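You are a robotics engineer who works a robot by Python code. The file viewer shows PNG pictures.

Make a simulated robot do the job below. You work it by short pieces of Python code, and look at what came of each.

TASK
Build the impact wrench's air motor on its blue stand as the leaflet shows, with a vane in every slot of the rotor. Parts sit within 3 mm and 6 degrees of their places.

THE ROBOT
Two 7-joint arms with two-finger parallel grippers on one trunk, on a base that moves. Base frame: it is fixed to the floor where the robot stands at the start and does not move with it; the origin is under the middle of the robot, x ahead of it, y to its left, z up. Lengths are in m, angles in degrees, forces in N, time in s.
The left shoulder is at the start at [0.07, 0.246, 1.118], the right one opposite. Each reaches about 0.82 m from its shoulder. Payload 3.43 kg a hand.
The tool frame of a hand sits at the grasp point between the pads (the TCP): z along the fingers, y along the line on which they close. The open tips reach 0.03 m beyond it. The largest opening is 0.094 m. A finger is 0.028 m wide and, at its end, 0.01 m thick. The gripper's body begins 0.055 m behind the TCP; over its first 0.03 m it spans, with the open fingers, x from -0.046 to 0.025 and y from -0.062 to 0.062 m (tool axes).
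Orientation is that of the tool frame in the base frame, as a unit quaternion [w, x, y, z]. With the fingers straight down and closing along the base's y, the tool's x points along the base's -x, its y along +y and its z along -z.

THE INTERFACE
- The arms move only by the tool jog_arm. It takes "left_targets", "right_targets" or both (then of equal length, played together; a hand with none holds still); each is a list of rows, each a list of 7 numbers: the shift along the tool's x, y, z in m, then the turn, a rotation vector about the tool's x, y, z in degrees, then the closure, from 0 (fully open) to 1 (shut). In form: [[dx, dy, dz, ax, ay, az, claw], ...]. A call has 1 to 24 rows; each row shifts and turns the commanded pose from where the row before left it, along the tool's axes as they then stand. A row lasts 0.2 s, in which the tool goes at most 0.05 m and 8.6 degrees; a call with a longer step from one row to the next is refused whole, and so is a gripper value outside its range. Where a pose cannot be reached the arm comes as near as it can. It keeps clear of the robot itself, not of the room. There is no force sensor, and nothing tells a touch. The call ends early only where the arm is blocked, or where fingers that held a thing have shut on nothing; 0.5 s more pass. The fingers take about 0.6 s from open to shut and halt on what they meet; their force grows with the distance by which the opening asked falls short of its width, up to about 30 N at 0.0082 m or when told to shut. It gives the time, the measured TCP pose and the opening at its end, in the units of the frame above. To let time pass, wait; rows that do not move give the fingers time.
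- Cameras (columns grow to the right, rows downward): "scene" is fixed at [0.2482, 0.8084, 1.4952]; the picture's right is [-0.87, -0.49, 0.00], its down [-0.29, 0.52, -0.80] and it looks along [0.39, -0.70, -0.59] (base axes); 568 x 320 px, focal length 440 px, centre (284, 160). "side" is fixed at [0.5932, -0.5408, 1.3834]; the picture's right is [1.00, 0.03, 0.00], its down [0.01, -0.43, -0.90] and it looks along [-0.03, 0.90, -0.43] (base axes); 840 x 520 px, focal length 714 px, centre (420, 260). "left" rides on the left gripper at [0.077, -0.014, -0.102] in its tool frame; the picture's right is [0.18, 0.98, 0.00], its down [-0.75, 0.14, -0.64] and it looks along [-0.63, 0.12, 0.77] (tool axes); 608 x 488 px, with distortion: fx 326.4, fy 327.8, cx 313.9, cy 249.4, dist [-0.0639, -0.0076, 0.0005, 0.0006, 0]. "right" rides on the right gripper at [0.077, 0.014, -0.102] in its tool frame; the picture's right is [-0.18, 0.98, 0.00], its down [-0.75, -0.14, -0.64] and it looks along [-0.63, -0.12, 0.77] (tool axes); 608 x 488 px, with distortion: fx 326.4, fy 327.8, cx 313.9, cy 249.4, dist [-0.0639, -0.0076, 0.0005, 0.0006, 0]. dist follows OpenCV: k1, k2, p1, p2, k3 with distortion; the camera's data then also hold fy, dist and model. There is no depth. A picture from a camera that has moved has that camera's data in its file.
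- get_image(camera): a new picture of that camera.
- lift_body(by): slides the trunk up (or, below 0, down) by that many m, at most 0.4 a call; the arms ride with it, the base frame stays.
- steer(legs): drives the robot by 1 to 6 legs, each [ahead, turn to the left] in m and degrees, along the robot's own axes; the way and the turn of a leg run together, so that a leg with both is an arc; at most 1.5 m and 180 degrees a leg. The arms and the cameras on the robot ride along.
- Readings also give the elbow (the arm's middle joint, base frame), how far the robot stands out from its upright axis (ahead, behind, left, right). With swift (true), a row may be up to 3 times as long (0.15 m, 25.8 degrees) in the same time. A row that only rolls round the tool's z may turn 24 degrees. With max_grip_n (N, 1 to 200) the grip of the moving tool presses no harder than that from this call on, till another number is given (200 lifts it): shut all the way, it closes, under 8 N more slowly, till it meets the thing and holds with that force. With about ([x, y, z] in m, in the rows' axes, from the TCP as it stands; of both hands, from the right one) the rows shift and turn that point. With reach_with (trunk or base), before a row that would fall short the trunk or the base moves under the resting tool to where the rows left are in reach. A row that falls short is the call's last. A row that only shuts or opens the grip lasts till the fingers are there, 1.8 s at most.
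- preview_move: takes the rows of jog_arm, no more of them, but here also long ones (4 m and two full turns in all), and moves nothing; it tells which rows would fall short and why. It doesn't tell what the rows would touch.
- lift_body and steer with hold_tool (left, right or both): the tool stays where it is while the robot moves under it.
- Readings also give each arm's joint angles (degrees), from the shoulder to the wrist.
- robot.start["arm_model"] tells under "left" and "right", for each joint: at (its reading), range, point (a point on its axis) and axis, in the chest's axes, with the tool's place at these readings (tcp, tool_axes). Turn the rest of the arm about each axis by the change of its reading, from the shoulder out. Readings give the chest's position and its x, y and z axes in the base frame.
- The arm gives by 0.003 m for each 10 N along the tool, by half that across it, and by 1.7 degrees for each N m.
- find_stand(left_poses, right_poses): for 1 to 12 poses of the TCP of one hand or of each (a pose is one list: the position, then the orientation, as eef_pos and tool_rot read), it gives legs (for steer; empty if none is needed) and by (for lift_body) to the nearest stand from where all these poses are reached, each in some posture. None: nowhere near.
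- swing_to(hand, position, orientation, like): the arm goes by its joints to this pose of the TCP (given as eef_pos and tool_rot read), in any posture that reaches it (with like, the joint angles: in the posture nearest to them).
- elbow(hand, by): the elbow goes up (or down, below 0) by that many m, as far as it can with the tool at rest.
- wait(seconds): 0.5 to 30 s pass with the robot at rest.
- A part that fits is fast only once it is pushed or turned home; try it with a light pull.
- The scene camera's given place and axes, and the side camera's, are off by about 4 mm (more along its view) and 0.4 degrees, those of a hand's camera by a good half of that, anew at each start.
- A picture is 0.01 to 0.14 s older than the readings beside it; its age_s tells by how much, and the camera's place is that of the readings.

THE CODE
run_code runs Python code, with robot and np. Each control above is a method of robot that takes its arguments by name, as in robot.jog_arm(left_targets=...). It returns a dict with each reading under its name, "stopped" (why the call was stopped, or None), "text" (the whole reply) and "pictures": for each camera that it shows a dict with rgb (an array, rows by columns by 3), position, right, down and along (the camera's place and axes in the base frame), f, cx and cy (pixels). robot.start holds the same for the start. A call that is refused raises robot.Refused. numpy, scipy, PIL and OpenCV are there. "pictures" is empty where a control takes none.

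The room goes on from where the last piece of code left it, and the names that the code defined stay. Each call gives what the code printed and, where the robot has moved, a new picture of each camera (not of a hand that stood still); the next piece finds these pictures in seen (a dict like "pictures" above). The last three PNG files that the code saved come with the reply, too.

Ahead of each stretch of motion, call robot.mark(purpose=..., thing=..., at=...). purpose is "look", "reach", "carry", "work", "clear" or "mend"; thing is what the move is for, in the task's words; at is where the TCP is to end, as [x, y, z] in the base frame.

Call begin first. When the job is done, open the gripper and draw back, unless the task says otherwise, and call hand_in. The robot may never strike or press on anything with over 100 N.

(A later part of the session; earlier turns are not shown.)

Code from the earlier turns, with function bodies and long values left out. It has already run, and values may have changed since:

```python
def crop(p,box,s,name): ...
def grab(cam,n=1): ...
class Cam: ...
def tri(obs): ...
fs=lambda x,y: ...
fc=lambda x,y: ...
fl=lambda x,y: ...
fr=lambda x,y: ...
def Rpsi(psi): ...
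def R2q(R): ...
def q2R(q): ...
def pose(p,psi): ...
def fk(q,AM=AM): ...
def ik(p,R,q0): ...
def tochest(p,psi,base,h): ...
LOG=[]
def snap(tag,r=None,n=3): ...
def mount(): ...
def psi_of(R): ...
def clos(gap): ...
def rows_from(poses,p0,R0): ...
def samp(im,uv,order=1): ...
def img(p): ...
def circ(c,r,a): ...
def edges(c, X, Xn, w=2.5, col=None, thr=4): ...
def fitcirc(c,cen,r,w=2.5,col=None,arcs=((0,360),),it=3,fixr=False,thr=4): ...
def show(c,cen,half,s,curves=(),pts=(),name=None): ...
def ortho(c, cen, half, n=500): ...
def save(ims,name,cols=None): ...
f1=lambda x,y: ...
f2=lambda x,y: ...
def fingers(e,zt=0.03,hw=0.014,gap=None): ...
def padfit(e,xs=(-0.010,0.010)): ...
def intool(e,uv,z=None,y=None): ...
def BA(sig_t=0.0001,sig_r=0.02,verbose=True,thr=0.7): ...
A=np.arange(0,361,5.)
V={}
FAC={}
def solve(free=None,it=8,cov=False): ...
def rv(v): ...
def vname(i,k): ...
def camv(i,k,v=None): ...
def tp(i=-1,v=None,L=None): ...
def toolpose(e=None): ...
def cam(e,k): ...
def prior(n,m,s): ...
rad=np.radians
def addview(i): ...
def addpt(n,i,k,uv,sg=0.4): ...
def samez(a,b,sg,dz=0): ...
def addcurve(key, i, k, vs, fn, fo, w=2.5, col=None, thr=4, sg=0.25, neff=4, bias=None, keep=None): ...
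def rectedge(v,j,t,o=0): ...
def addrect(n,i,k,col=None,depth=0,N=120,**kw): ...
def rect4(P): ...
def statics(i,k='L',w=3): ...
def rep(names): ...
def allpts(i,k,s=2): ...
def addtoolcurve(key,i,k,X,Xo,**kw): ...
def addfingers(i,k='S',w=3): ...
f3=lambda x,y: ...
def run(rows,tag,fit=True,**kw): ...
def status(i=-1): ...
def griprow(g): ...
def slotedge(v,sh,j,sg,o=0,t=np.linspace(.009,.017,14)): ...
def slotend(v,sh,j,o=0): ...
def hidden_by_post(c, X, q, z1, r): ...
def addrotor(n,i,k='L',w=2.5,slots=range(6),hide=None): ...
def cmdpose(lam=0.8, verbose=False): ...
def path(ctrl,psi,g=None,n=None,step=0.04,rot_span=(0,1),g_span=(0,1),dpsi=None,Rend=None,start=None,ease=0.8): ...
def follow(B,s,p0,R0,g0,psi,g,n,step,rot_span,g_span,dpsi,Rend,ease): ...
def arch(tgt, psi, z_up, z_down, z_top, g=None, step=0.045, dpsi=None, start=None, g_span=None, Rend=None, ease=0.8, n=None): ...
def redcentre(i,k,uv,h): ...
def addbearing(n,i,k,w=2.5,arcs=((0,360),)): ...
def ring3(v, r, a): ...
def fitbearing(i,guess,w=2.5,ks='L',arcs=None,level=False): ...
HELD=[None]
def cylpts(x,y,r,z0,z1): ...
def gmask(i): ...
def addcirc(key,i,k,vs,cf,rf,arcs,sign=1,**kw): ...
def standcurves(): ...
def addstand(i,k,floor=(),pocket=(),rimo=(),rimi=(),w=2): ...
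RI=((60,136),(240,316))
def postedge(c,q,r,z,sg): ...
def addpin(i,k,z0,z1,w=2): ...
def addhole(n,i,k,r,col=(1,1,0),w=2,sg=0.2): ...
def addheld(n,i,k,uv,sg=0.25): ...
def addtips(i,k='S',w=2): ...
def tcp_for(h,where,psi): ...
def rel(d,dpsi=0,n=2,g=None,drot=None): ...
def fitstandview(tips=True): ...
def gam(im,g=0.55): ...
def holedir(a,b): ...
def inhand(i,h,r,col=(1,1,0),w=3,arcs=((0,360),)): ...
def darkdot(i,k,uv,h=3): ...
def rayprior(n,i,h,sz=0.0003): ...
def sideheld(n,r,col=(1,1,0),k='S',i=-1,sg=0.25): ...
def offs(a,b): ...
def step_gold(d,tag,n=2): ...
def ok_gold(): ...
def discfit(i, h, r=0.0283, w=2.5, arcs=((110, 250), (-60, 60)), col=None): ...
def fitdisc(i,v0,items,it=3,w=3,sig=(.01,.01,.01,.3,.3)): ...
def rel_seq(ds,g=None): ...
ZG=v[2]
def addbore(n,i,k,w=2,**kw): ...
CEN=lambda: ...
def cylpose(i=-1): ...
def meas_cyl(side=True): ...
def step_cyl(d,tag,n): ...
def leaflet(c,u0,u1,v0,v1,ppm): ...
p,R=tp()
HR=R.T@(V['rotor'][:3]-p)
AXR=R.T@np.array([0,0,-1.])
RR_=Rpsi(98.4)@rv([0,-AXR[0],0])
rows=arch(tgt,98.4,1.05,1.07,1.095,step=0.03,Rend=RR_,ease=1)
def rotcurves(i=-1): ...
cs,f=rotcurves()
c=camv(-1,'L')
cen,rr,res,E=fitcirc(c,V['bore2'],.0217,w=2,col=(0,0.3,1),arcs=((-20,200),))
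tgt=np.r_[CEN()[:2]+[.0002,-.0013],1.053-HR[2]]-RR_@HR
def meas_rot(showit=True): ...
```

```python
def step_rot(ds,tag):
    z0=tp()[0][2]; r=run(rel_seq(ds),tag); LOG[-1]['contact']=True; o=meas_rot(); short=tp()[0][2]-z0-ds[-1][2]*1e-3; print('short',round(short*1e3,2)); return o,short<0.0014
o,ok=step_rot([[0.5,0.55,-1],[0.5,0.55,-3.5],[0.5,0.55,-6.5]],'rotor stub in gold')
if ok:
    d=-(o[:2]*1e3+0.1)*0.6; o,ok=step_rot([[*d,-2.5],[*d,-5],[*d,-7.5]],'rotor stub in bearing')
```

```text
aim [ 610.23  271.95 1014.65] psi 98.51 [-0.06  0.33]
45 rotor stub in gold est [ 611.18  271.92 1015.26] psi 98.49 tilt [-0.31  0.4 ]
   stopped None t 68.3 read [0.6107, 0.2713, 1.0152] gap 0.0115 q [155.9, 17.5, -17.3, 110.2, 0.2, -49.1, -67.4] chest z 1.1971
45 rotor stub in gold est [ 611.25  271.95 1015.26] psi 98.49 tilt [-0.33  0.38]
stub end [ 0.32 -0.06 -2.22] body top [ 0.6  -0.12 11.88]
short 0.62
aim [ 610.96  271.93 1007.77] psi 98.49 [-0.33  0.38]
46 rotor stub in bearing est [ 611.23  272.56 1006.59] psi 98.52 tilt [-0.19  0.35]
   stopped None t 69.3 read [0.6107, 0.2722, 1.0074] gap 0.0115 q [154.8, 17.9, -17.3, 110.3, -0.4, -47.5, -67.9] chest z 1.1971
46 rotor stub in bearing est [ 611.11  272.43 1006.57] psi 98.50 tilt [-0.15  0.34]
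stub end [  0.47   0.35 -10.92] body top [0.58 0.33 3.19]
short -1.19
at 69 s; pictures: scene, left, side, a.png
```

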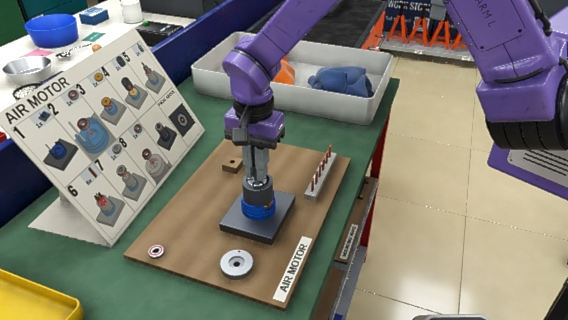

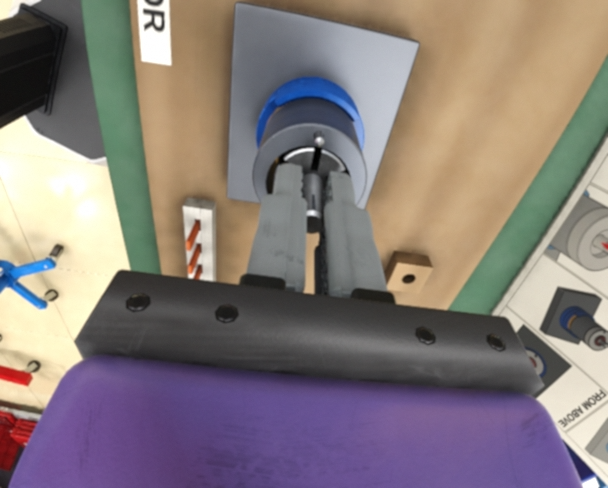

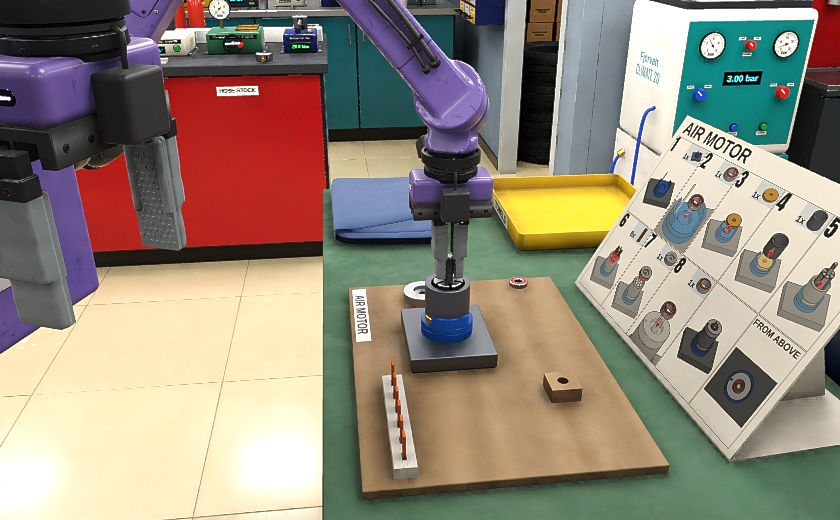

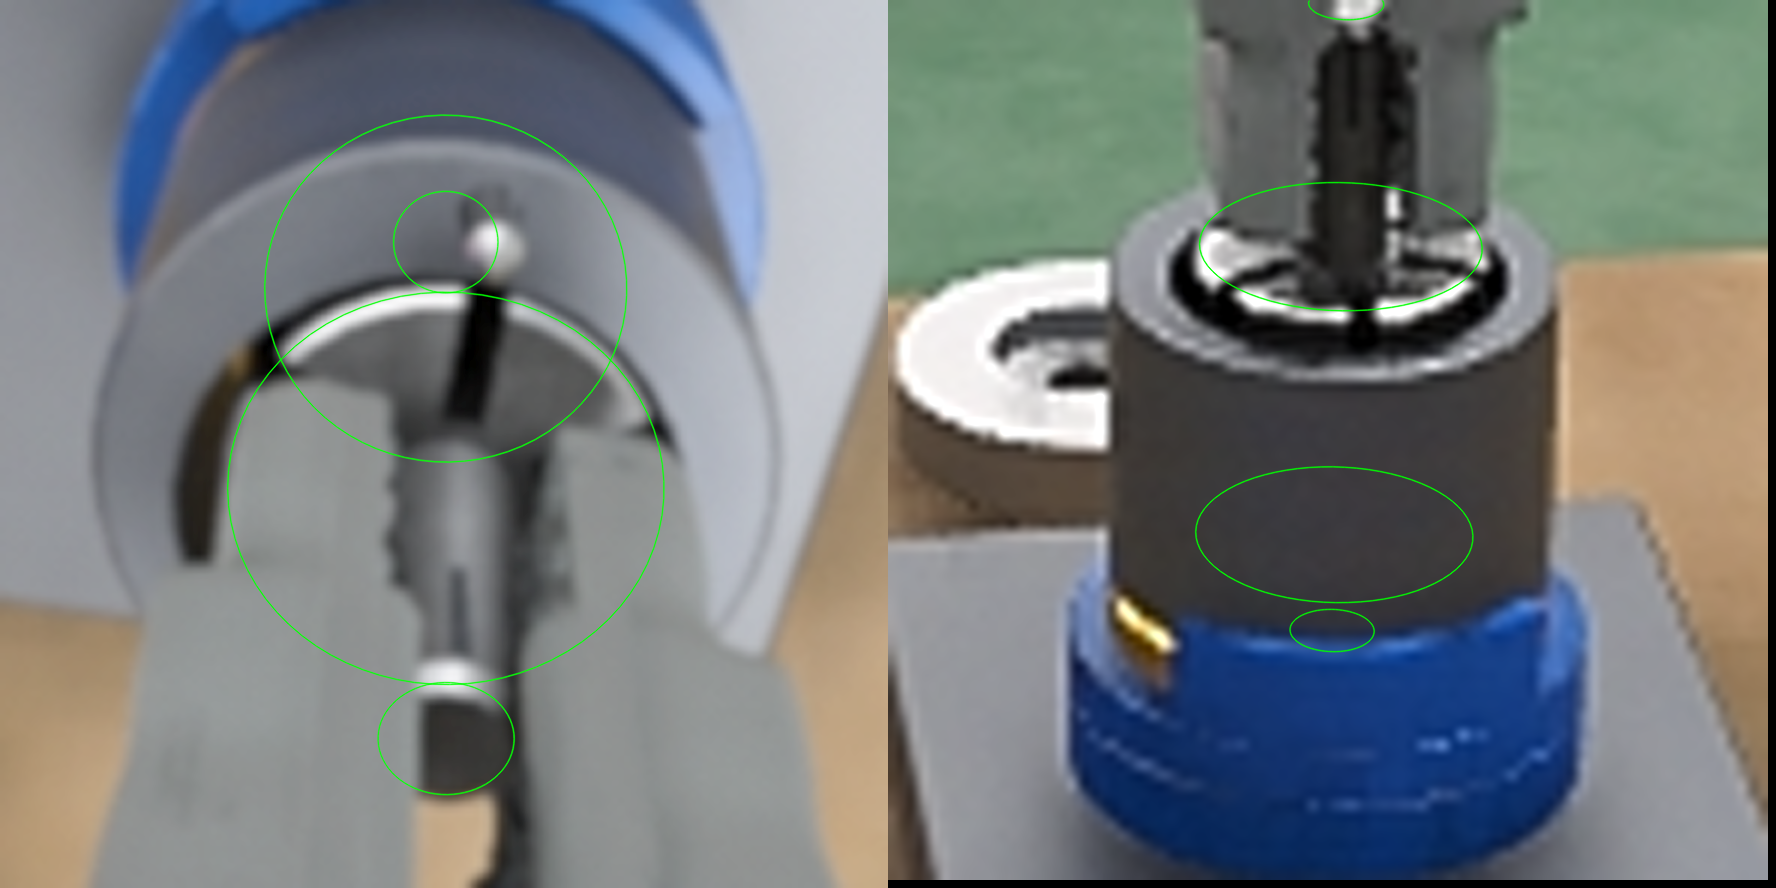

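```python
o,ok=step_rot([[-0.4,-0.3,-2.3],[-0.4,-0.3,-4.6]],'rotor seated')
robot.mark(purpose="clear",thing="rotor",at=[0.6106,0.2721,1.003])
HELD[0]=None
r=run(griprow(clos(0.030)),'rotor released'); n=vname(-1,'L'); FAC.pop((('plate',3),len(LOG)-1,'L'),None); addstand(-1,'L',(),(),RI[:1],(),w=2.5); addpt('pintip',-1,'L',darkdot(-1,'L',camv(-1,'L').proj(V['pintip']),1.5),0.8); solve([n])
V['rot2']=np.r_[CEN()[:2],V['bore2'][2]-.0003,rad(98.4)]; prior('rot2',V['rot2'],[.002,.002,.0006,.1])
for it in range(2): print(addrotor('rot2',-1,w=3),addrotor('rot2',-1,'S',w=1.2,slots=(2,3,4))); solve(['rot2','brotS'])
rep(['rot2']); print((V['rot2'][:3]-np.r_[CEN()[:2],V['bore2'][2]])*1e3,np.degrees(V['rot2'][3]))
def slotcurves(n='rot2'): return [np.vstack([slotedge(V[n],V['rsh'],j,1,t=np.array([.018,V['rsh'][1]])),slotedge(V[n],V['rsh'],j,-1,t=np.array([V['rsh'][1],.018]))]) for j in range(6)]+[circ(V['bore2'],V['borer'][0],A)]
save([gam(show(camv(-1,'L'),V['rot2'][:3],63,7,slotcurves()),.8),show(camv(-1,'S'),V['rot2'][:3],44,10)],'a.png')
```

```text
aim [ 610.7   272.13 1001.97] psi 98.50 [-0.15  0.34]
47 rotor seated est [ 610.55  272.11 1003.44] psi 98.50 tilt [0.09 0.33]
   stopped None t 70.2 read [0.6106, 0.2712, 1.0031] gap 0.0115 q [154.6, 17.9, -17.3, 110.8, -0.8, -46.4, -68.1] chest z 1.1972
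47 rotor seated est [ 610.48  272.03 1003.41] psi 98.49 tilt [0.11 0.32]
stub end [  0.3   -0.08 -14.08] body top [ 0.13 -0.08  0.03]
short 1.44
aim [ 610.48  272.03 1003.41] psi 98.49 [0.11 0.32]
48 rotor released est [ 610.14  270.64 1003.2 ] psi 98.50 tilt [0.21 0.25]
   stopped None t 71.0 read [0.6096, 0.2699, 1.0032] gap 0.0302 q [154.6, 17.9, -17.2, 110.9, -0.8, -46.2, -68.1] chest z 1.1971
137 102
137 102
rot2 [ 610.54  272.62  964.17 1717.42] [0.05 0.06 0.11 2.81]
[ 0.2426 -0.6027 -0.4429] 98.40087806898228
at 71 s; pictures: scene, left, side, a.png
```

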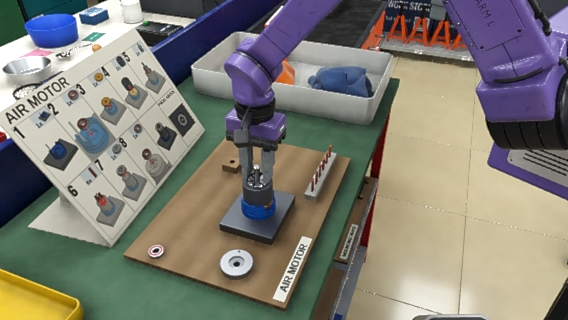

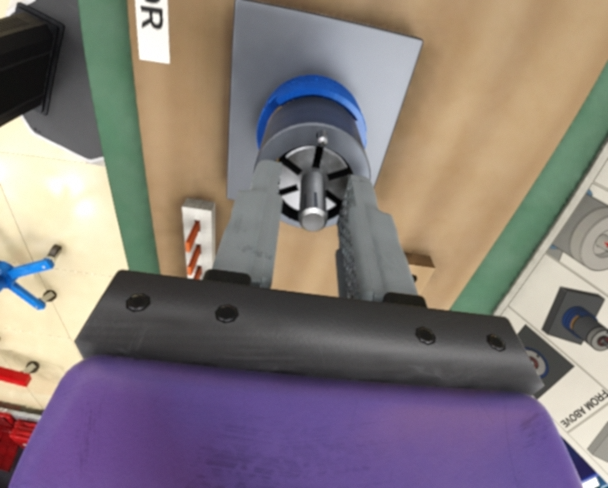

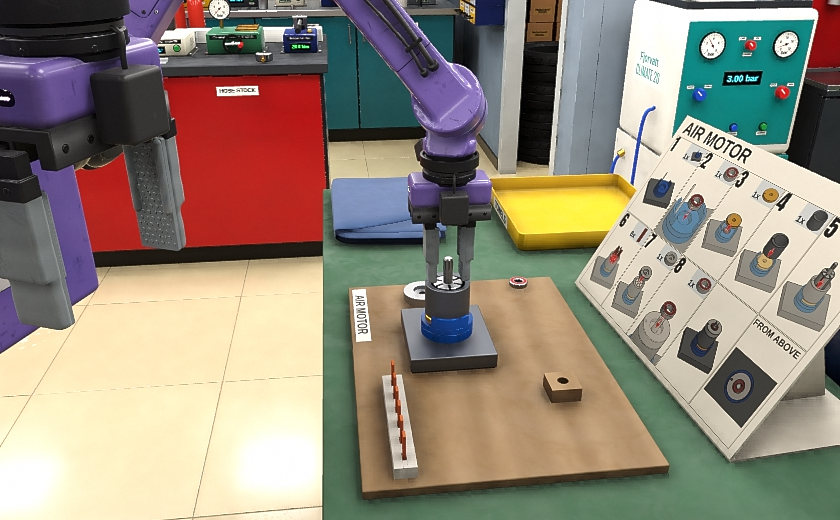

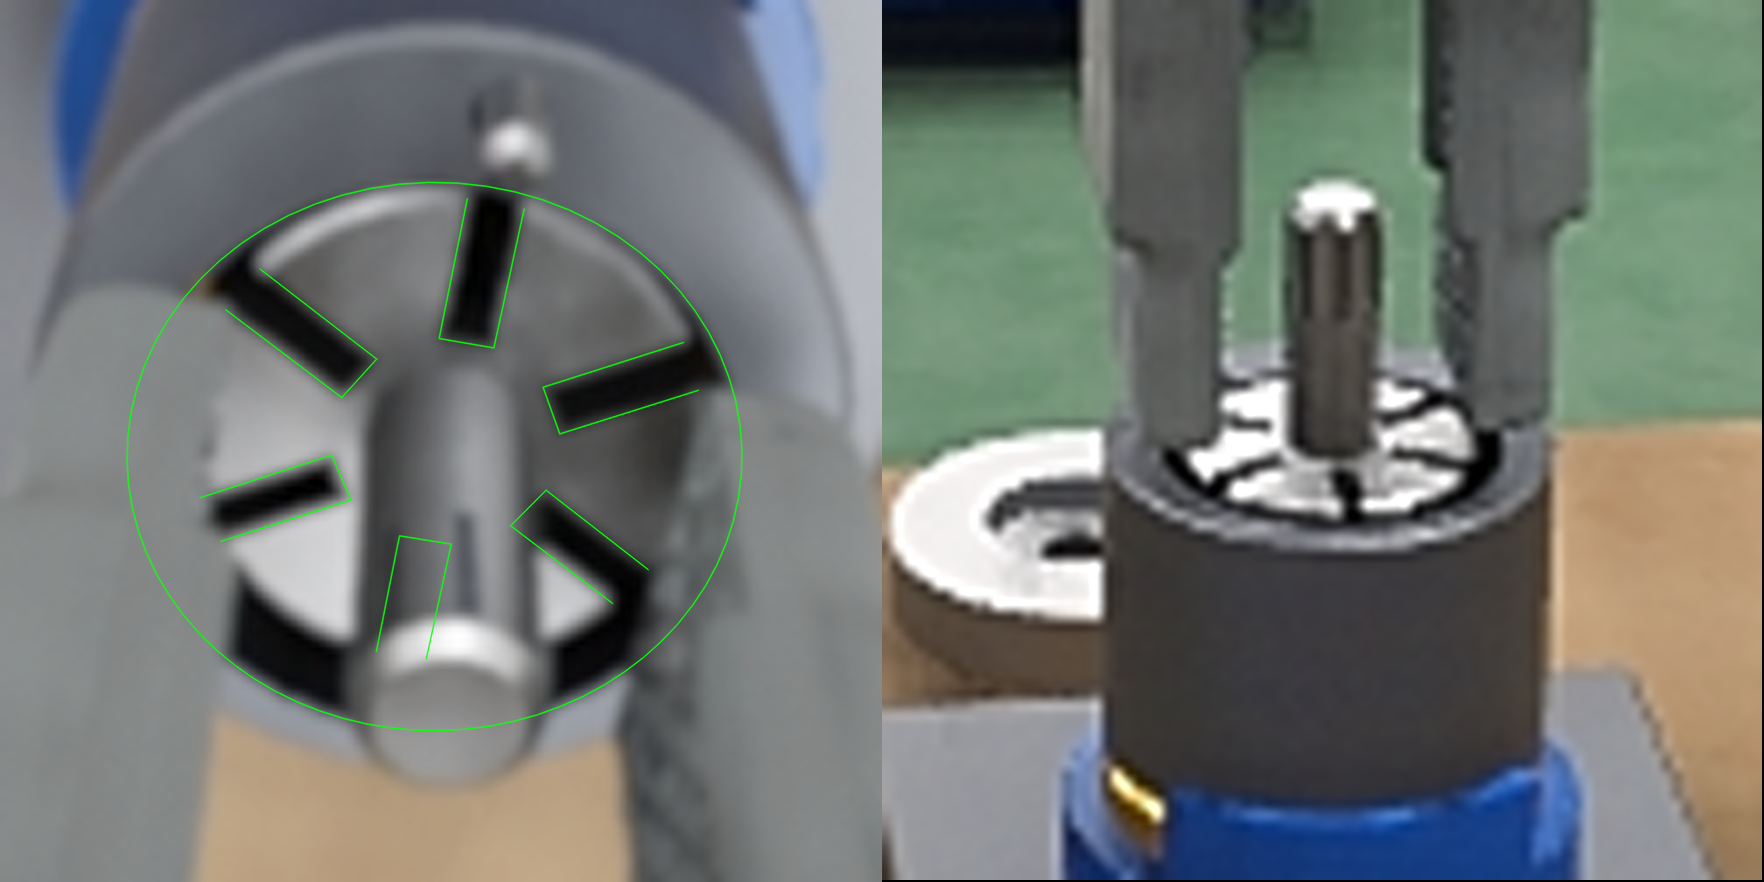

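```python
crop(LOG[29]['L'],(30,0,230,240),6,'a.png')
TH=V['board'][3]; EX=np.array([np.cos(TH),np.sin(TH),0]); EY=np.array([-np.sin(TH),np.cos(TH),0])
va,ra=tri([(camv(0,'S'),fs(210,445)),(camv(0,'C'),fc(1187,358)),(camv(0,'L'),fl(533,238)),(camv(9,'L'),np.array([160+141/5,1252/5]))])
vb,rb=tri([(camv(0,'S'),fs(256,731)),(camv(0,'C'),fc(1293,153)),(camv(0,'L'),fl(98,243)),(camv(29,'L'),np.array([50,223.]))])
print(va,vb,ra,rb,np.linalg.norm(va-vb)/5)
def box(cen,ax,hw,ht,L):
    ay=np.array([-ax[1],ax[0],0]); C=np.array([cen+a*hw*ax+b*ht*ay for a,b in((1,1),(1,-1),(-1,-1),(-1,1),(1,1))])
    return [C]+[np.array([q,q-[0,0,L]]) for q in C[:4]]
cs=sum([box(va+(vb-va)*j/5,EY,.005,.0015,.032) for j in range(6)],[])
save([show(camv(29,'L'),[110,120],120,4,cs),show(camv(40,'L'),[30,210],60,8,cs),show(camv(0,'S'),[400,420],60,8,cs)],'b.png')
```

```text
[0.5455 0.164  0.9145] [0.5645 0.0352 0.9149] [array([0.1, 0.4]), array([-0., -0.]), array([0.6, 0.3]), array([-0.9,  0.5])] [array([-0.1,  0.2]), array([-0.1,  0.3]), array([0.2, 0.3]), array([-1.8,  1. ])] 0.02603600425469495
at 71 s; pictures: a.png
```

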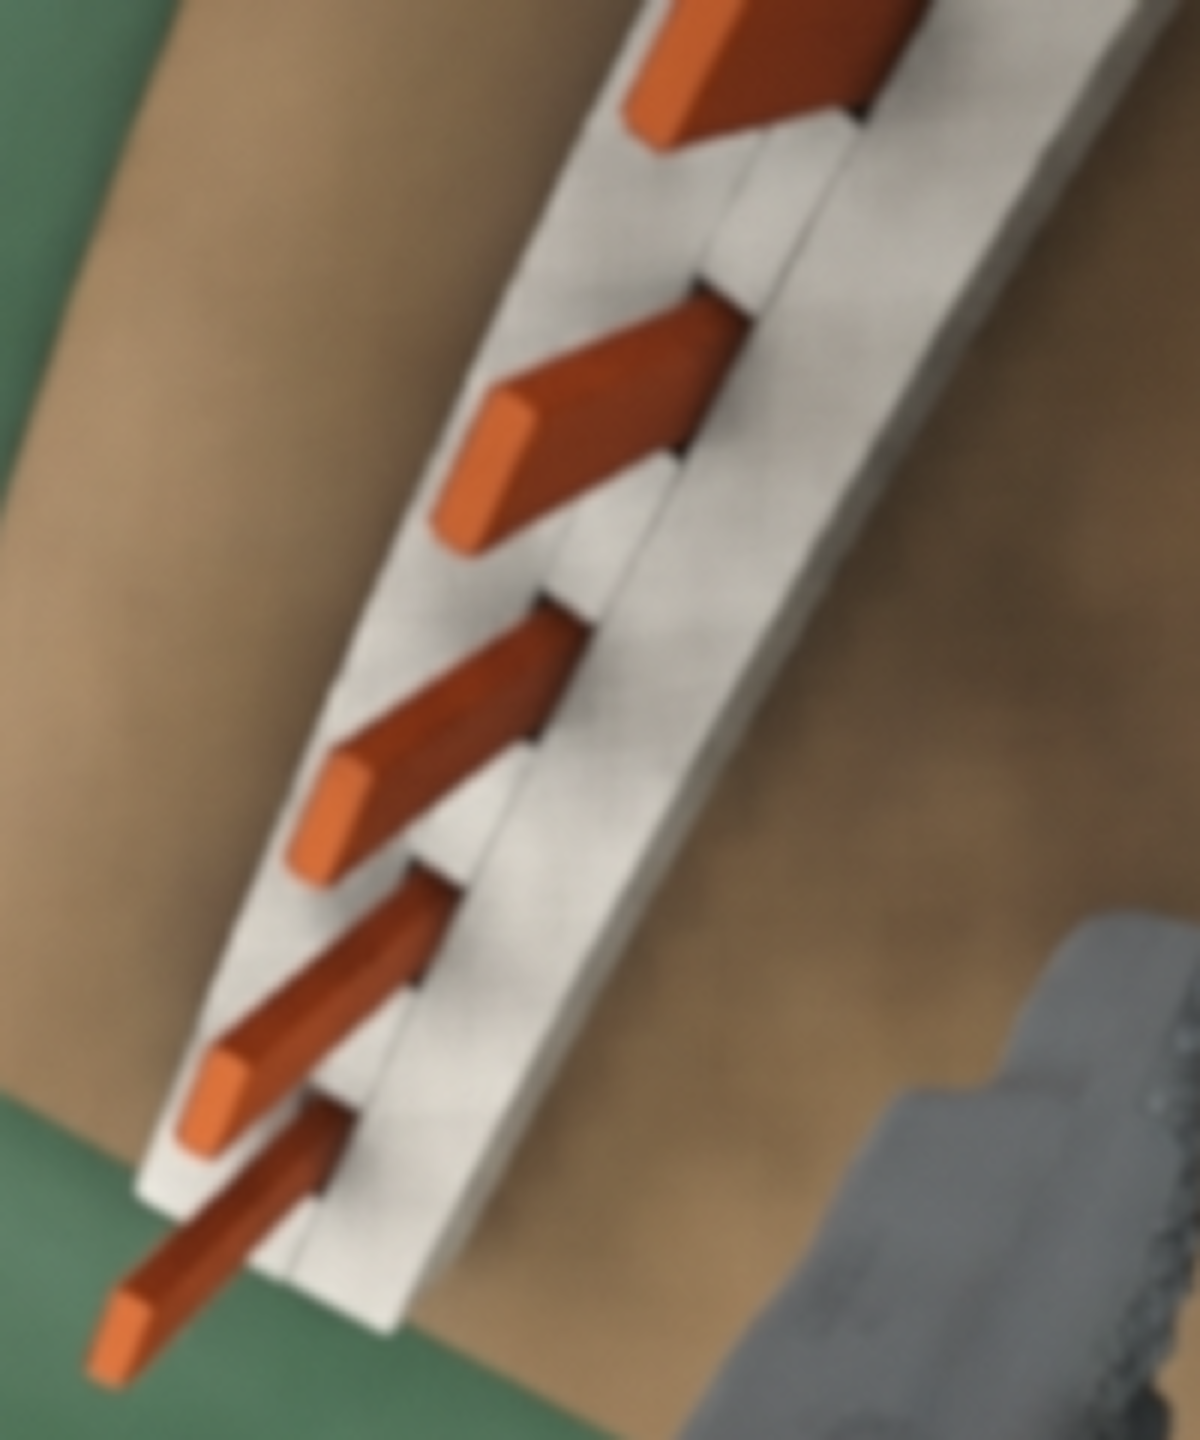

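```python
def ortho2(c,cen,ax,hx,hy,ppm=40000):
    ay=np.array([-ax[1],ax[0],0]); u=np.arange(-hx,hx,1/ppm)+.5/ppm; v=np.arange(hy,-hy,-1/ppm)-.5/ppm
    return np.clip(samp(img(c.p),c.proj(cen+u[None,:,None]*ax+v[:,None,None]*ay),3),0,255).astype(np.uint8)
VP=[va+(vb-va)*j/5 for j in range(6)]
ims=[]
for j in (2,3,4):
    for i in (29,30):
        ims.append(ortho2(camv(i,'L'),VP[j],EY,.01,.005))
save(ims,'v1.png',2)
for j in range(2,6):
    n='vt%d'%j; V[n]=np.r_[VP[j],TH,.0015,.005]; prior(n,V[n],[.002,.002,.0003,.001,.001,.001])
    for it in range(3):
        for i in (29,30):
            for k in range(4):
                t=np.linspace(-.6,.6,10); addcurve((n,k),i,'L',[n],lambda v,k=k,t=t:rectedge(v,k,t),lambda v,k=k,t=t:rectedge(v,k,t,.001),w=2.5 if it==0 else 1.5)
        solve([n])
    rep([n])
```

```text
vt2 [553.18 112.21 914.54 146.39   1.65   4.98] [0.07 0.17 0.28 1.   0.02 0.03]
vt3 [556.87  86.76 914.5  146.33   1.7    4.94] [0.06 0.24 0.28 1.   0.03 0.04]
vt4 [560.65  61.49 914.67 146.37   1.73   4.87] [0.06 0.3  0.29 1.   0.03 0.04]
vt5 [564.8   36.05 914.85 146.4    1.4    5.2 ] [0.05 0.37 0.28 1.   0.03 0.05]
at 71 s; pictures: v1.png
```

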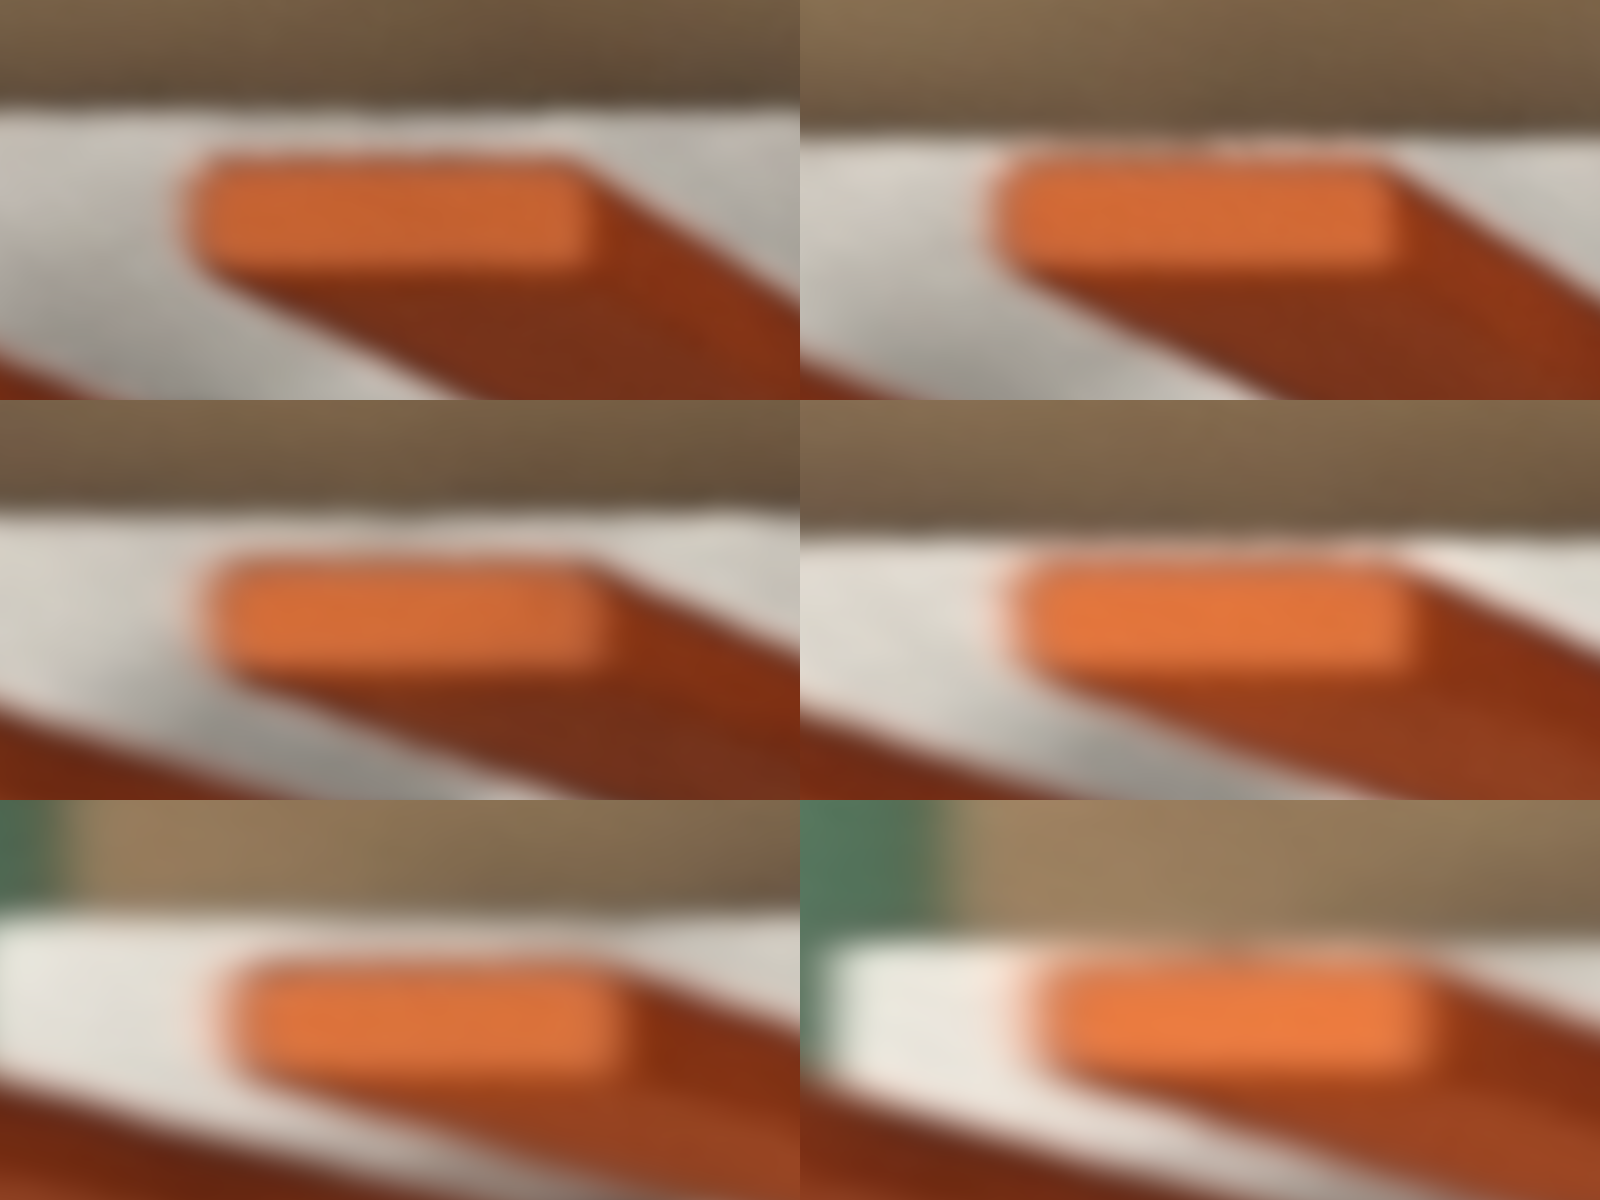

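```python
VP=[np.r_[V['vt3'][:2]+(3-j)*0.0257*EY[:2],0.9146] for j in range(6)]; print(VP)
for n in ('vt2','vt3','vt4','vt5'):
    for k in [k for k,f in FAC.items() if n in f[0]]: del FAC[k]
ZS=V['rot2'][2]+0.034
def vane_tcp(j,side,psi): return VP[j]-side*0.0095*Rpsi(psi)[:,0]+[0,0,0.017]
tgt=vane_tcp(5,1,98.4)
robot.mark(purpose="reach",thing="vane 1",at=[float(x) for x in tgt])
rows=arch(tgt,98.4,1.03,0.97,1.05,g=clos(0.020),step=0.045,ease=1); print(len(rows),robot.preview_move(left_targets=rows)['text'])
r=run(rows,'at vane 5'); p,R=tp(); print(R.T@(VP[5]-p)); _=cmdpose(verbose=True)
cs=sum([box(q,EY,.005,.0015,.032) for q in VP],[])
save([gam(show(camv(-1,'L'),VP[4],110,4,cs),.8),show(camv(-1,'S'),VP[5],44,10,fingers(LOG[-1]))],'a.png'); save([allpts(-1,'L')],'b.png')
```

```text
[array([0.5456, 0.163 , 0.9146]), array([0.5494, 0.1376, 0.9146]), array([0.5531, 0.1122, 0.9146]), array([0.5569, 0.0868, 0.9146]), array([0.5606, 0.0613, 0.9146]), array([0.5644, 0.0359, 0.9146])]
13 every row is in reach
aim [566.37  26.1  931.76] psi 98.42 [ 0.14 -0.04]
49 at vane 5 est [566.01  28.62 929.86] psi 98.40 tilt [-0.01  0.04]
   stopped None t 74.2 read [0.5652, 0.0276, 0.93] gap 0.0214 q [140.2, -9.4, 8.5, 110.1, 12.1, -33.8, -48.5] chest z 1.1971
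[ 0.0074 -0.0006  0.0153]
  dev [1.04 0.46 0.71] [ 0.   -0.07  0.06]
  dev [-0.98 -2.74  0.71] [-0.16 -0.12  0.15]
  dev [ 0.24 -0.64  0.22] [-0.2  -0.19  0.09]
  dev [-0.04  0.94 -0.02] [-0.29  0.21  0.02]
  dev [-0.55  0.52  0.09] [-0.33  0.26  0.03]
  dev [-0.7  -0.17  1.3 ] [-0.14  0.02 -0.01]
  dev [-1.17 -1.55  2.04] [ 0.17  0.21 -0.36]
  dev [-0.96 -2.07  0.79] [0.15 0.08 0.05]
  dev [ 0.52  0.48 -0.04] [-0.04  0.08  0.05]
  dev [-0.3  -0.13  0.02] [0.04 0.11 0.03]
  dev [ 0.26 -1.08  0.68] [-0.05 -0.14  0.02]
  dev [ 0.17  1.36 -1.1 ] [ 0.02  0.01 -0.  ]
at 74 s; pictures: scene, left, side, a.png, b.png
```

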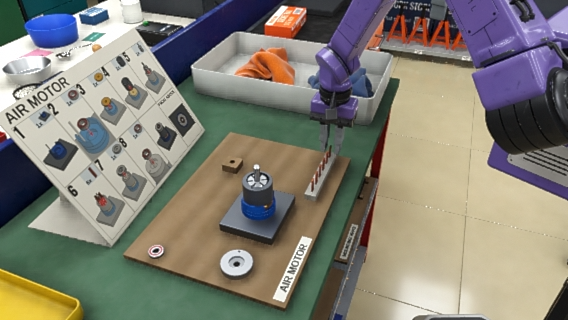

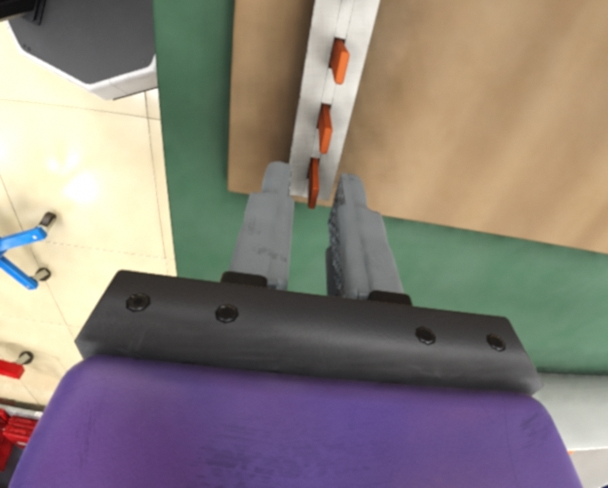

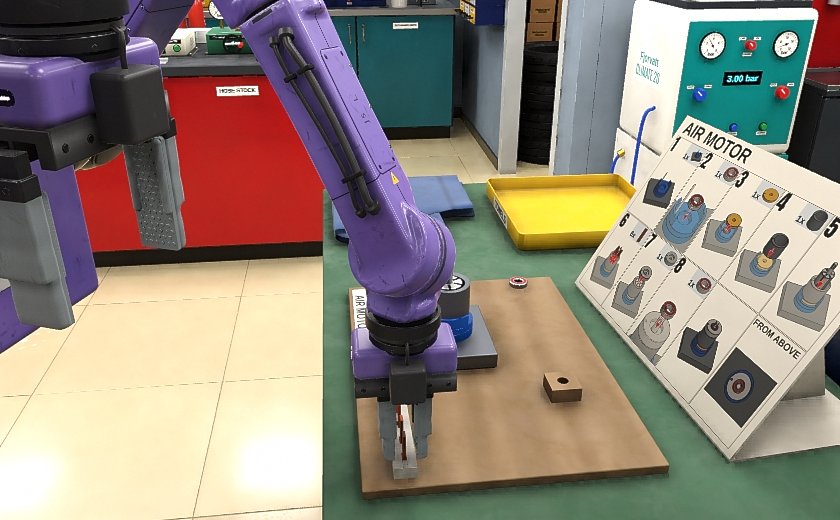

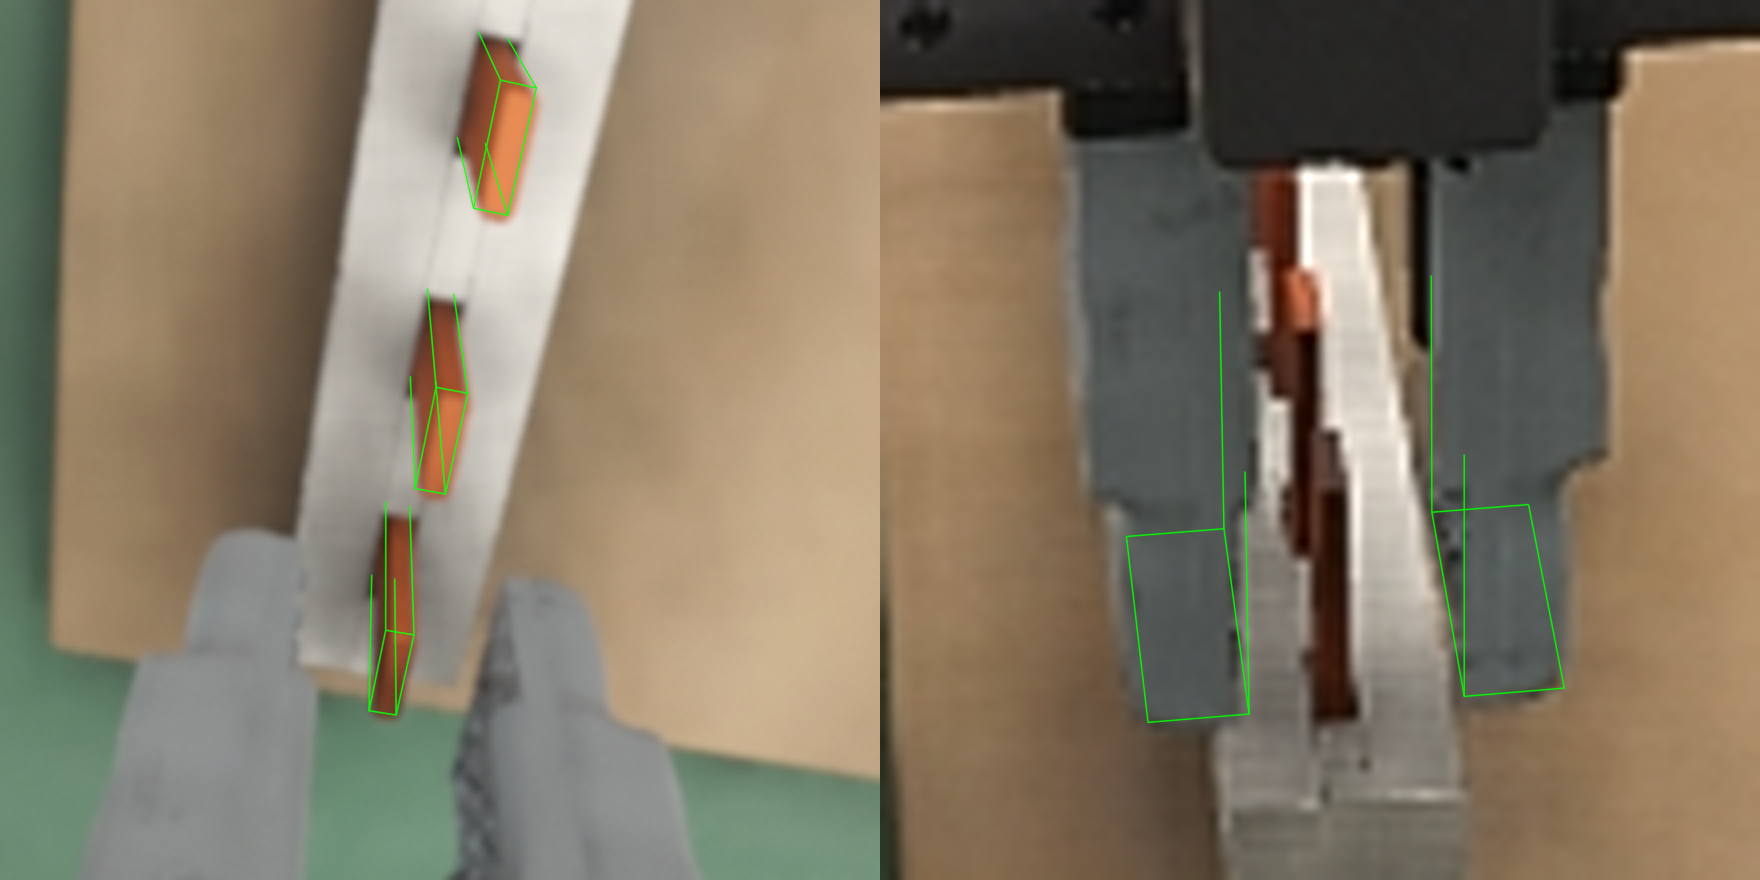

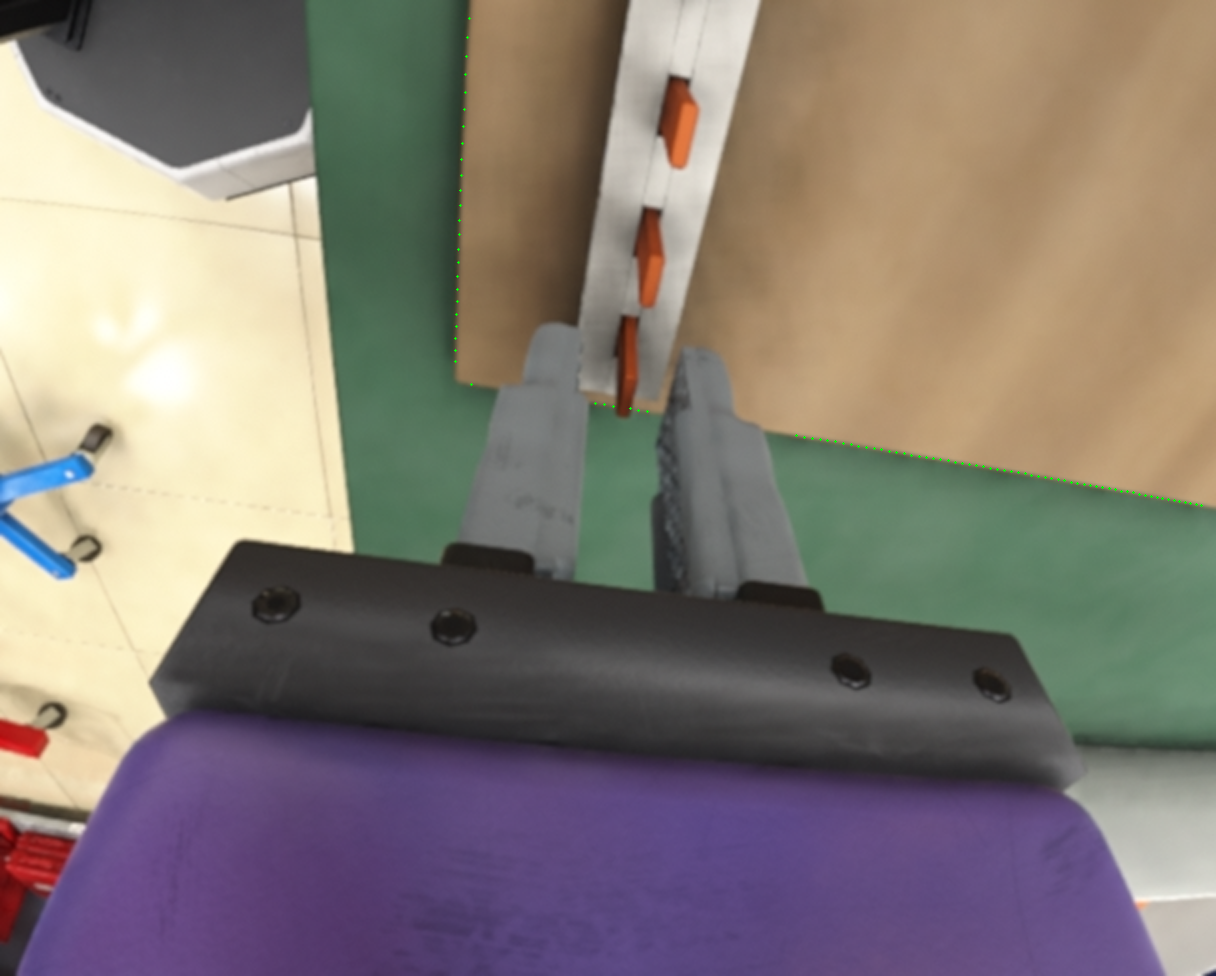

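```python
V['vrow']=np.r_[VP[3],TH,0.0257,0.0015,0.005]; prior('vrow',V['vrow'],[.002,.002,.002,.005,.0005,.0003,.0003])
def vrect(v,j): return np.r_[v[:3]+(3-j)*v[4]*np.array([-np.sin(v[3]),np.cos(v[3]),0]),v[3],v[5],v[6]]
def addvanes(i,js,w=2.5):
    N=0; t=np.linspace(-.6,.6,10)
    for j in js:
        for k in range(4): N+=addcurve(('vane',j,k),i,'L',['vrow'],lambda v,k=k,j=j:rectedge(vrect(v,j),k,t),lambda v,k=k,j=j:rectedge(vrect(v,j),k,t,.001),w=w,neff=1,sg=0.3)
    return N
V['rack']=np.r_[(VP[2]+VP[3])[:2]/2,0.8835,TH,0.0105,0.0785]; prior('rack',V['rack'],[.002]*3+[.01,.002,.002])
def addrack(i,k='L',w=3): return addrect('rack',i,k,(-0.3,-0.3,-1),0,w=w,neff=2)
for it in range(3):
    print([addvanes(i,js) for i,js in((29,(2,3,4,5)),(30,(2,3,4,5)),(49,(3,4,5)))],[addrack(i,k) for i,k in((29,'L'),(30,'L'),(49,'L'),(42,'L'),(0,'S'),(0,'C'))],addtips(49))
    solve(['vrow','rack','V49','brackL','brackS','brackC'])
rep(['vrow','rack','V49']); status()
def meas_rack(js):
    n=vname(-1,'L')
    for it in range(2): addvanes(-1,js); addrack(-1); addtips(-1); solve([n])
    status()
VP=[vrect(V['vrow'],j)[:3] for j in range(6)]; p,R=tp(); print(R.T@(VP[5]-p))
def pause(t,tag):
    r=robot.wait(seconds=t); e=snap(tag,r); e['rows']=[]; addview(-1); n=vname(-1,'L'); statics(-1,w=5); solve([n]); statics(-1,w=2.5); solve([n]); return r
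pause(1.0,'wait'); meas_rack((3,4,5)); p,R=tp(); print(R.T@(VP[5]-p))
```

```text
[np.int64(151), np.int64(151), np.int64(104)] [[0, 0, 0, 4], [6, 0, 0, 4], [0, 0, 25, 11], [60, 60, 60, 0], [60, 53, 60, 60], [54, 60, 60, 51]] [8, 7]
[np.int64(151), np.int64(149), np.int64(114)] [[50, 0, 41, 5], [51, 0, 43, 5], [31, 0, 28, 11], [60, 60, 60, 0], [60, 58, 60, 0], [56, 60, 60, 52]] [10, 10]
[np.int64(151), np.int64(149), np.int64(113)] [[50, 0, 41, 4], [51, 0, 43, 4], [31, 0, 28, 10], [60, 60, 60, 0], [60, 58, 60, 0], [56, 60, 60, 51]] [10, 10]
vrow [556.76  86.07 913.71 148.31  25.96   1.71   5.01] [0.04 0.14 0.17 1.08 0.05 0.03 0.04]
rack [554.8  101.57 884.67 146.96  11.85  78.91] [0.04 0.14 0.17 1.03 0.08 0.18]
V49 [-2.45  5.13  3.07  0.74 -0.31 -2.23] [1.16 1.15 0.73 0.2  0.2  0.2 ]
49 at vane 5 est [565.76  28.35 929.11] psi 98.41 tilt [ 0.08 -0.03]
[ 0.0065 -0.0004  0.0154]
50 wait est [565.91  28.29 929.47] psi 98.38 tilt [ 0.1  -0.02]
[ 0.0066 -0.0005  0.0158]
at 75 s; pictures: scene, side
```

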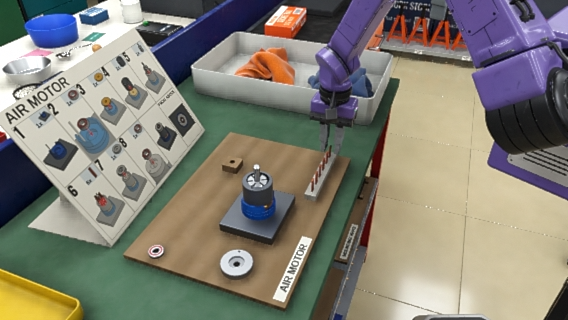

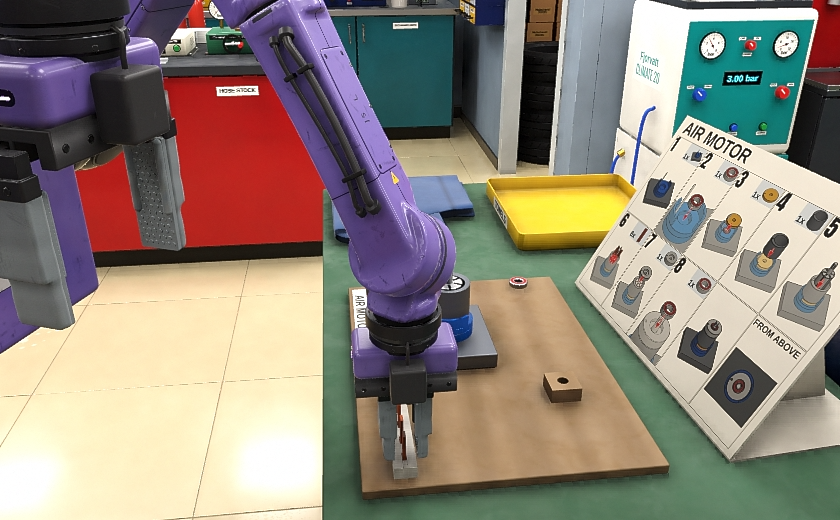

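```python
LOG[49]['contact']=True
def align_vane(j,side,js,gain=0.85):
    p,R=tp(); h=R.T@(VP[j]-p); d=R@(h-np.array([side*0.0095,0,0.0165]))*gain
    r=run(rel(d,n=1),'align vane %d'%j); meas_rack(js); p,R=tp(); h=R.T@(VP[j]-p); print('vane in tool',(h*1e3).round(2)); return h
def grip_vane(j,js):
    r=run(griprow(1),'grip vane %d'%j,max_grip_n=20); meas_rack(js); p,R=tp(); h=R.T@(VP[j]-p); print('vane in tool',(h*1e3).round(2)); return h,R.T@np.array([0,0,-1.])
h=align_vane(5,1,(3,4,5))
if abs(h[0]-0.0095)<0.0013 and abs(h[1])<0.0012:
    HV,AV=grip_vane(5,(3,4))
cs=sum([box(q,EY,.005,.0015,.029) for q in VP],[])
save([gam(show(camv(-1,'L'),VP[5],55,8),.8),show(camv(-1,'S'),VP[5],44,10)],'a.png')
```

```text
aim [565.81  25.77 930.11] psi 98.38 [ 0.1  -0.02]
51 align vane 5 est [566.32  25.69 930.3 ] psi 98.41 tilt [0.02 0.07]
   stopped None t 76.2 read [0.5655, 0.0246, 0.9307] gap 0.0214 q [140.3, -9.7, 8.7, 109.9, 12.2, -34.2, -48.1] chest z 1.1971
51 align vane 5 est [566.18  25.8  930.3 ] psi 98.44 tilt [0.1 0. ]
vane in tool [ 9.08 -0.44 16.58]
aim [566.18  25.8  930.3 ] psi 98.44 [0.1 0. ]
52 grip vane 5 est [566.46  25.53 930.15] psi 98.42 tilt [-0.03  0.1 ]
   stopped None t 77.6 read [0.5657, 0.0245, 0.9305] gap 0.002 q [140.2, -9.7, 8.7, 109.7, 12.2, -34.3, -48.1] chest z 1.1971
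52 grip vane 5 est [566.26  25.7  930.06] psi 98.42 tilt [0.07 0.04]
vane in tool [ 9.18 -0.5  16.35]
at 78 s; pictures: scene, left, side, a.png
```

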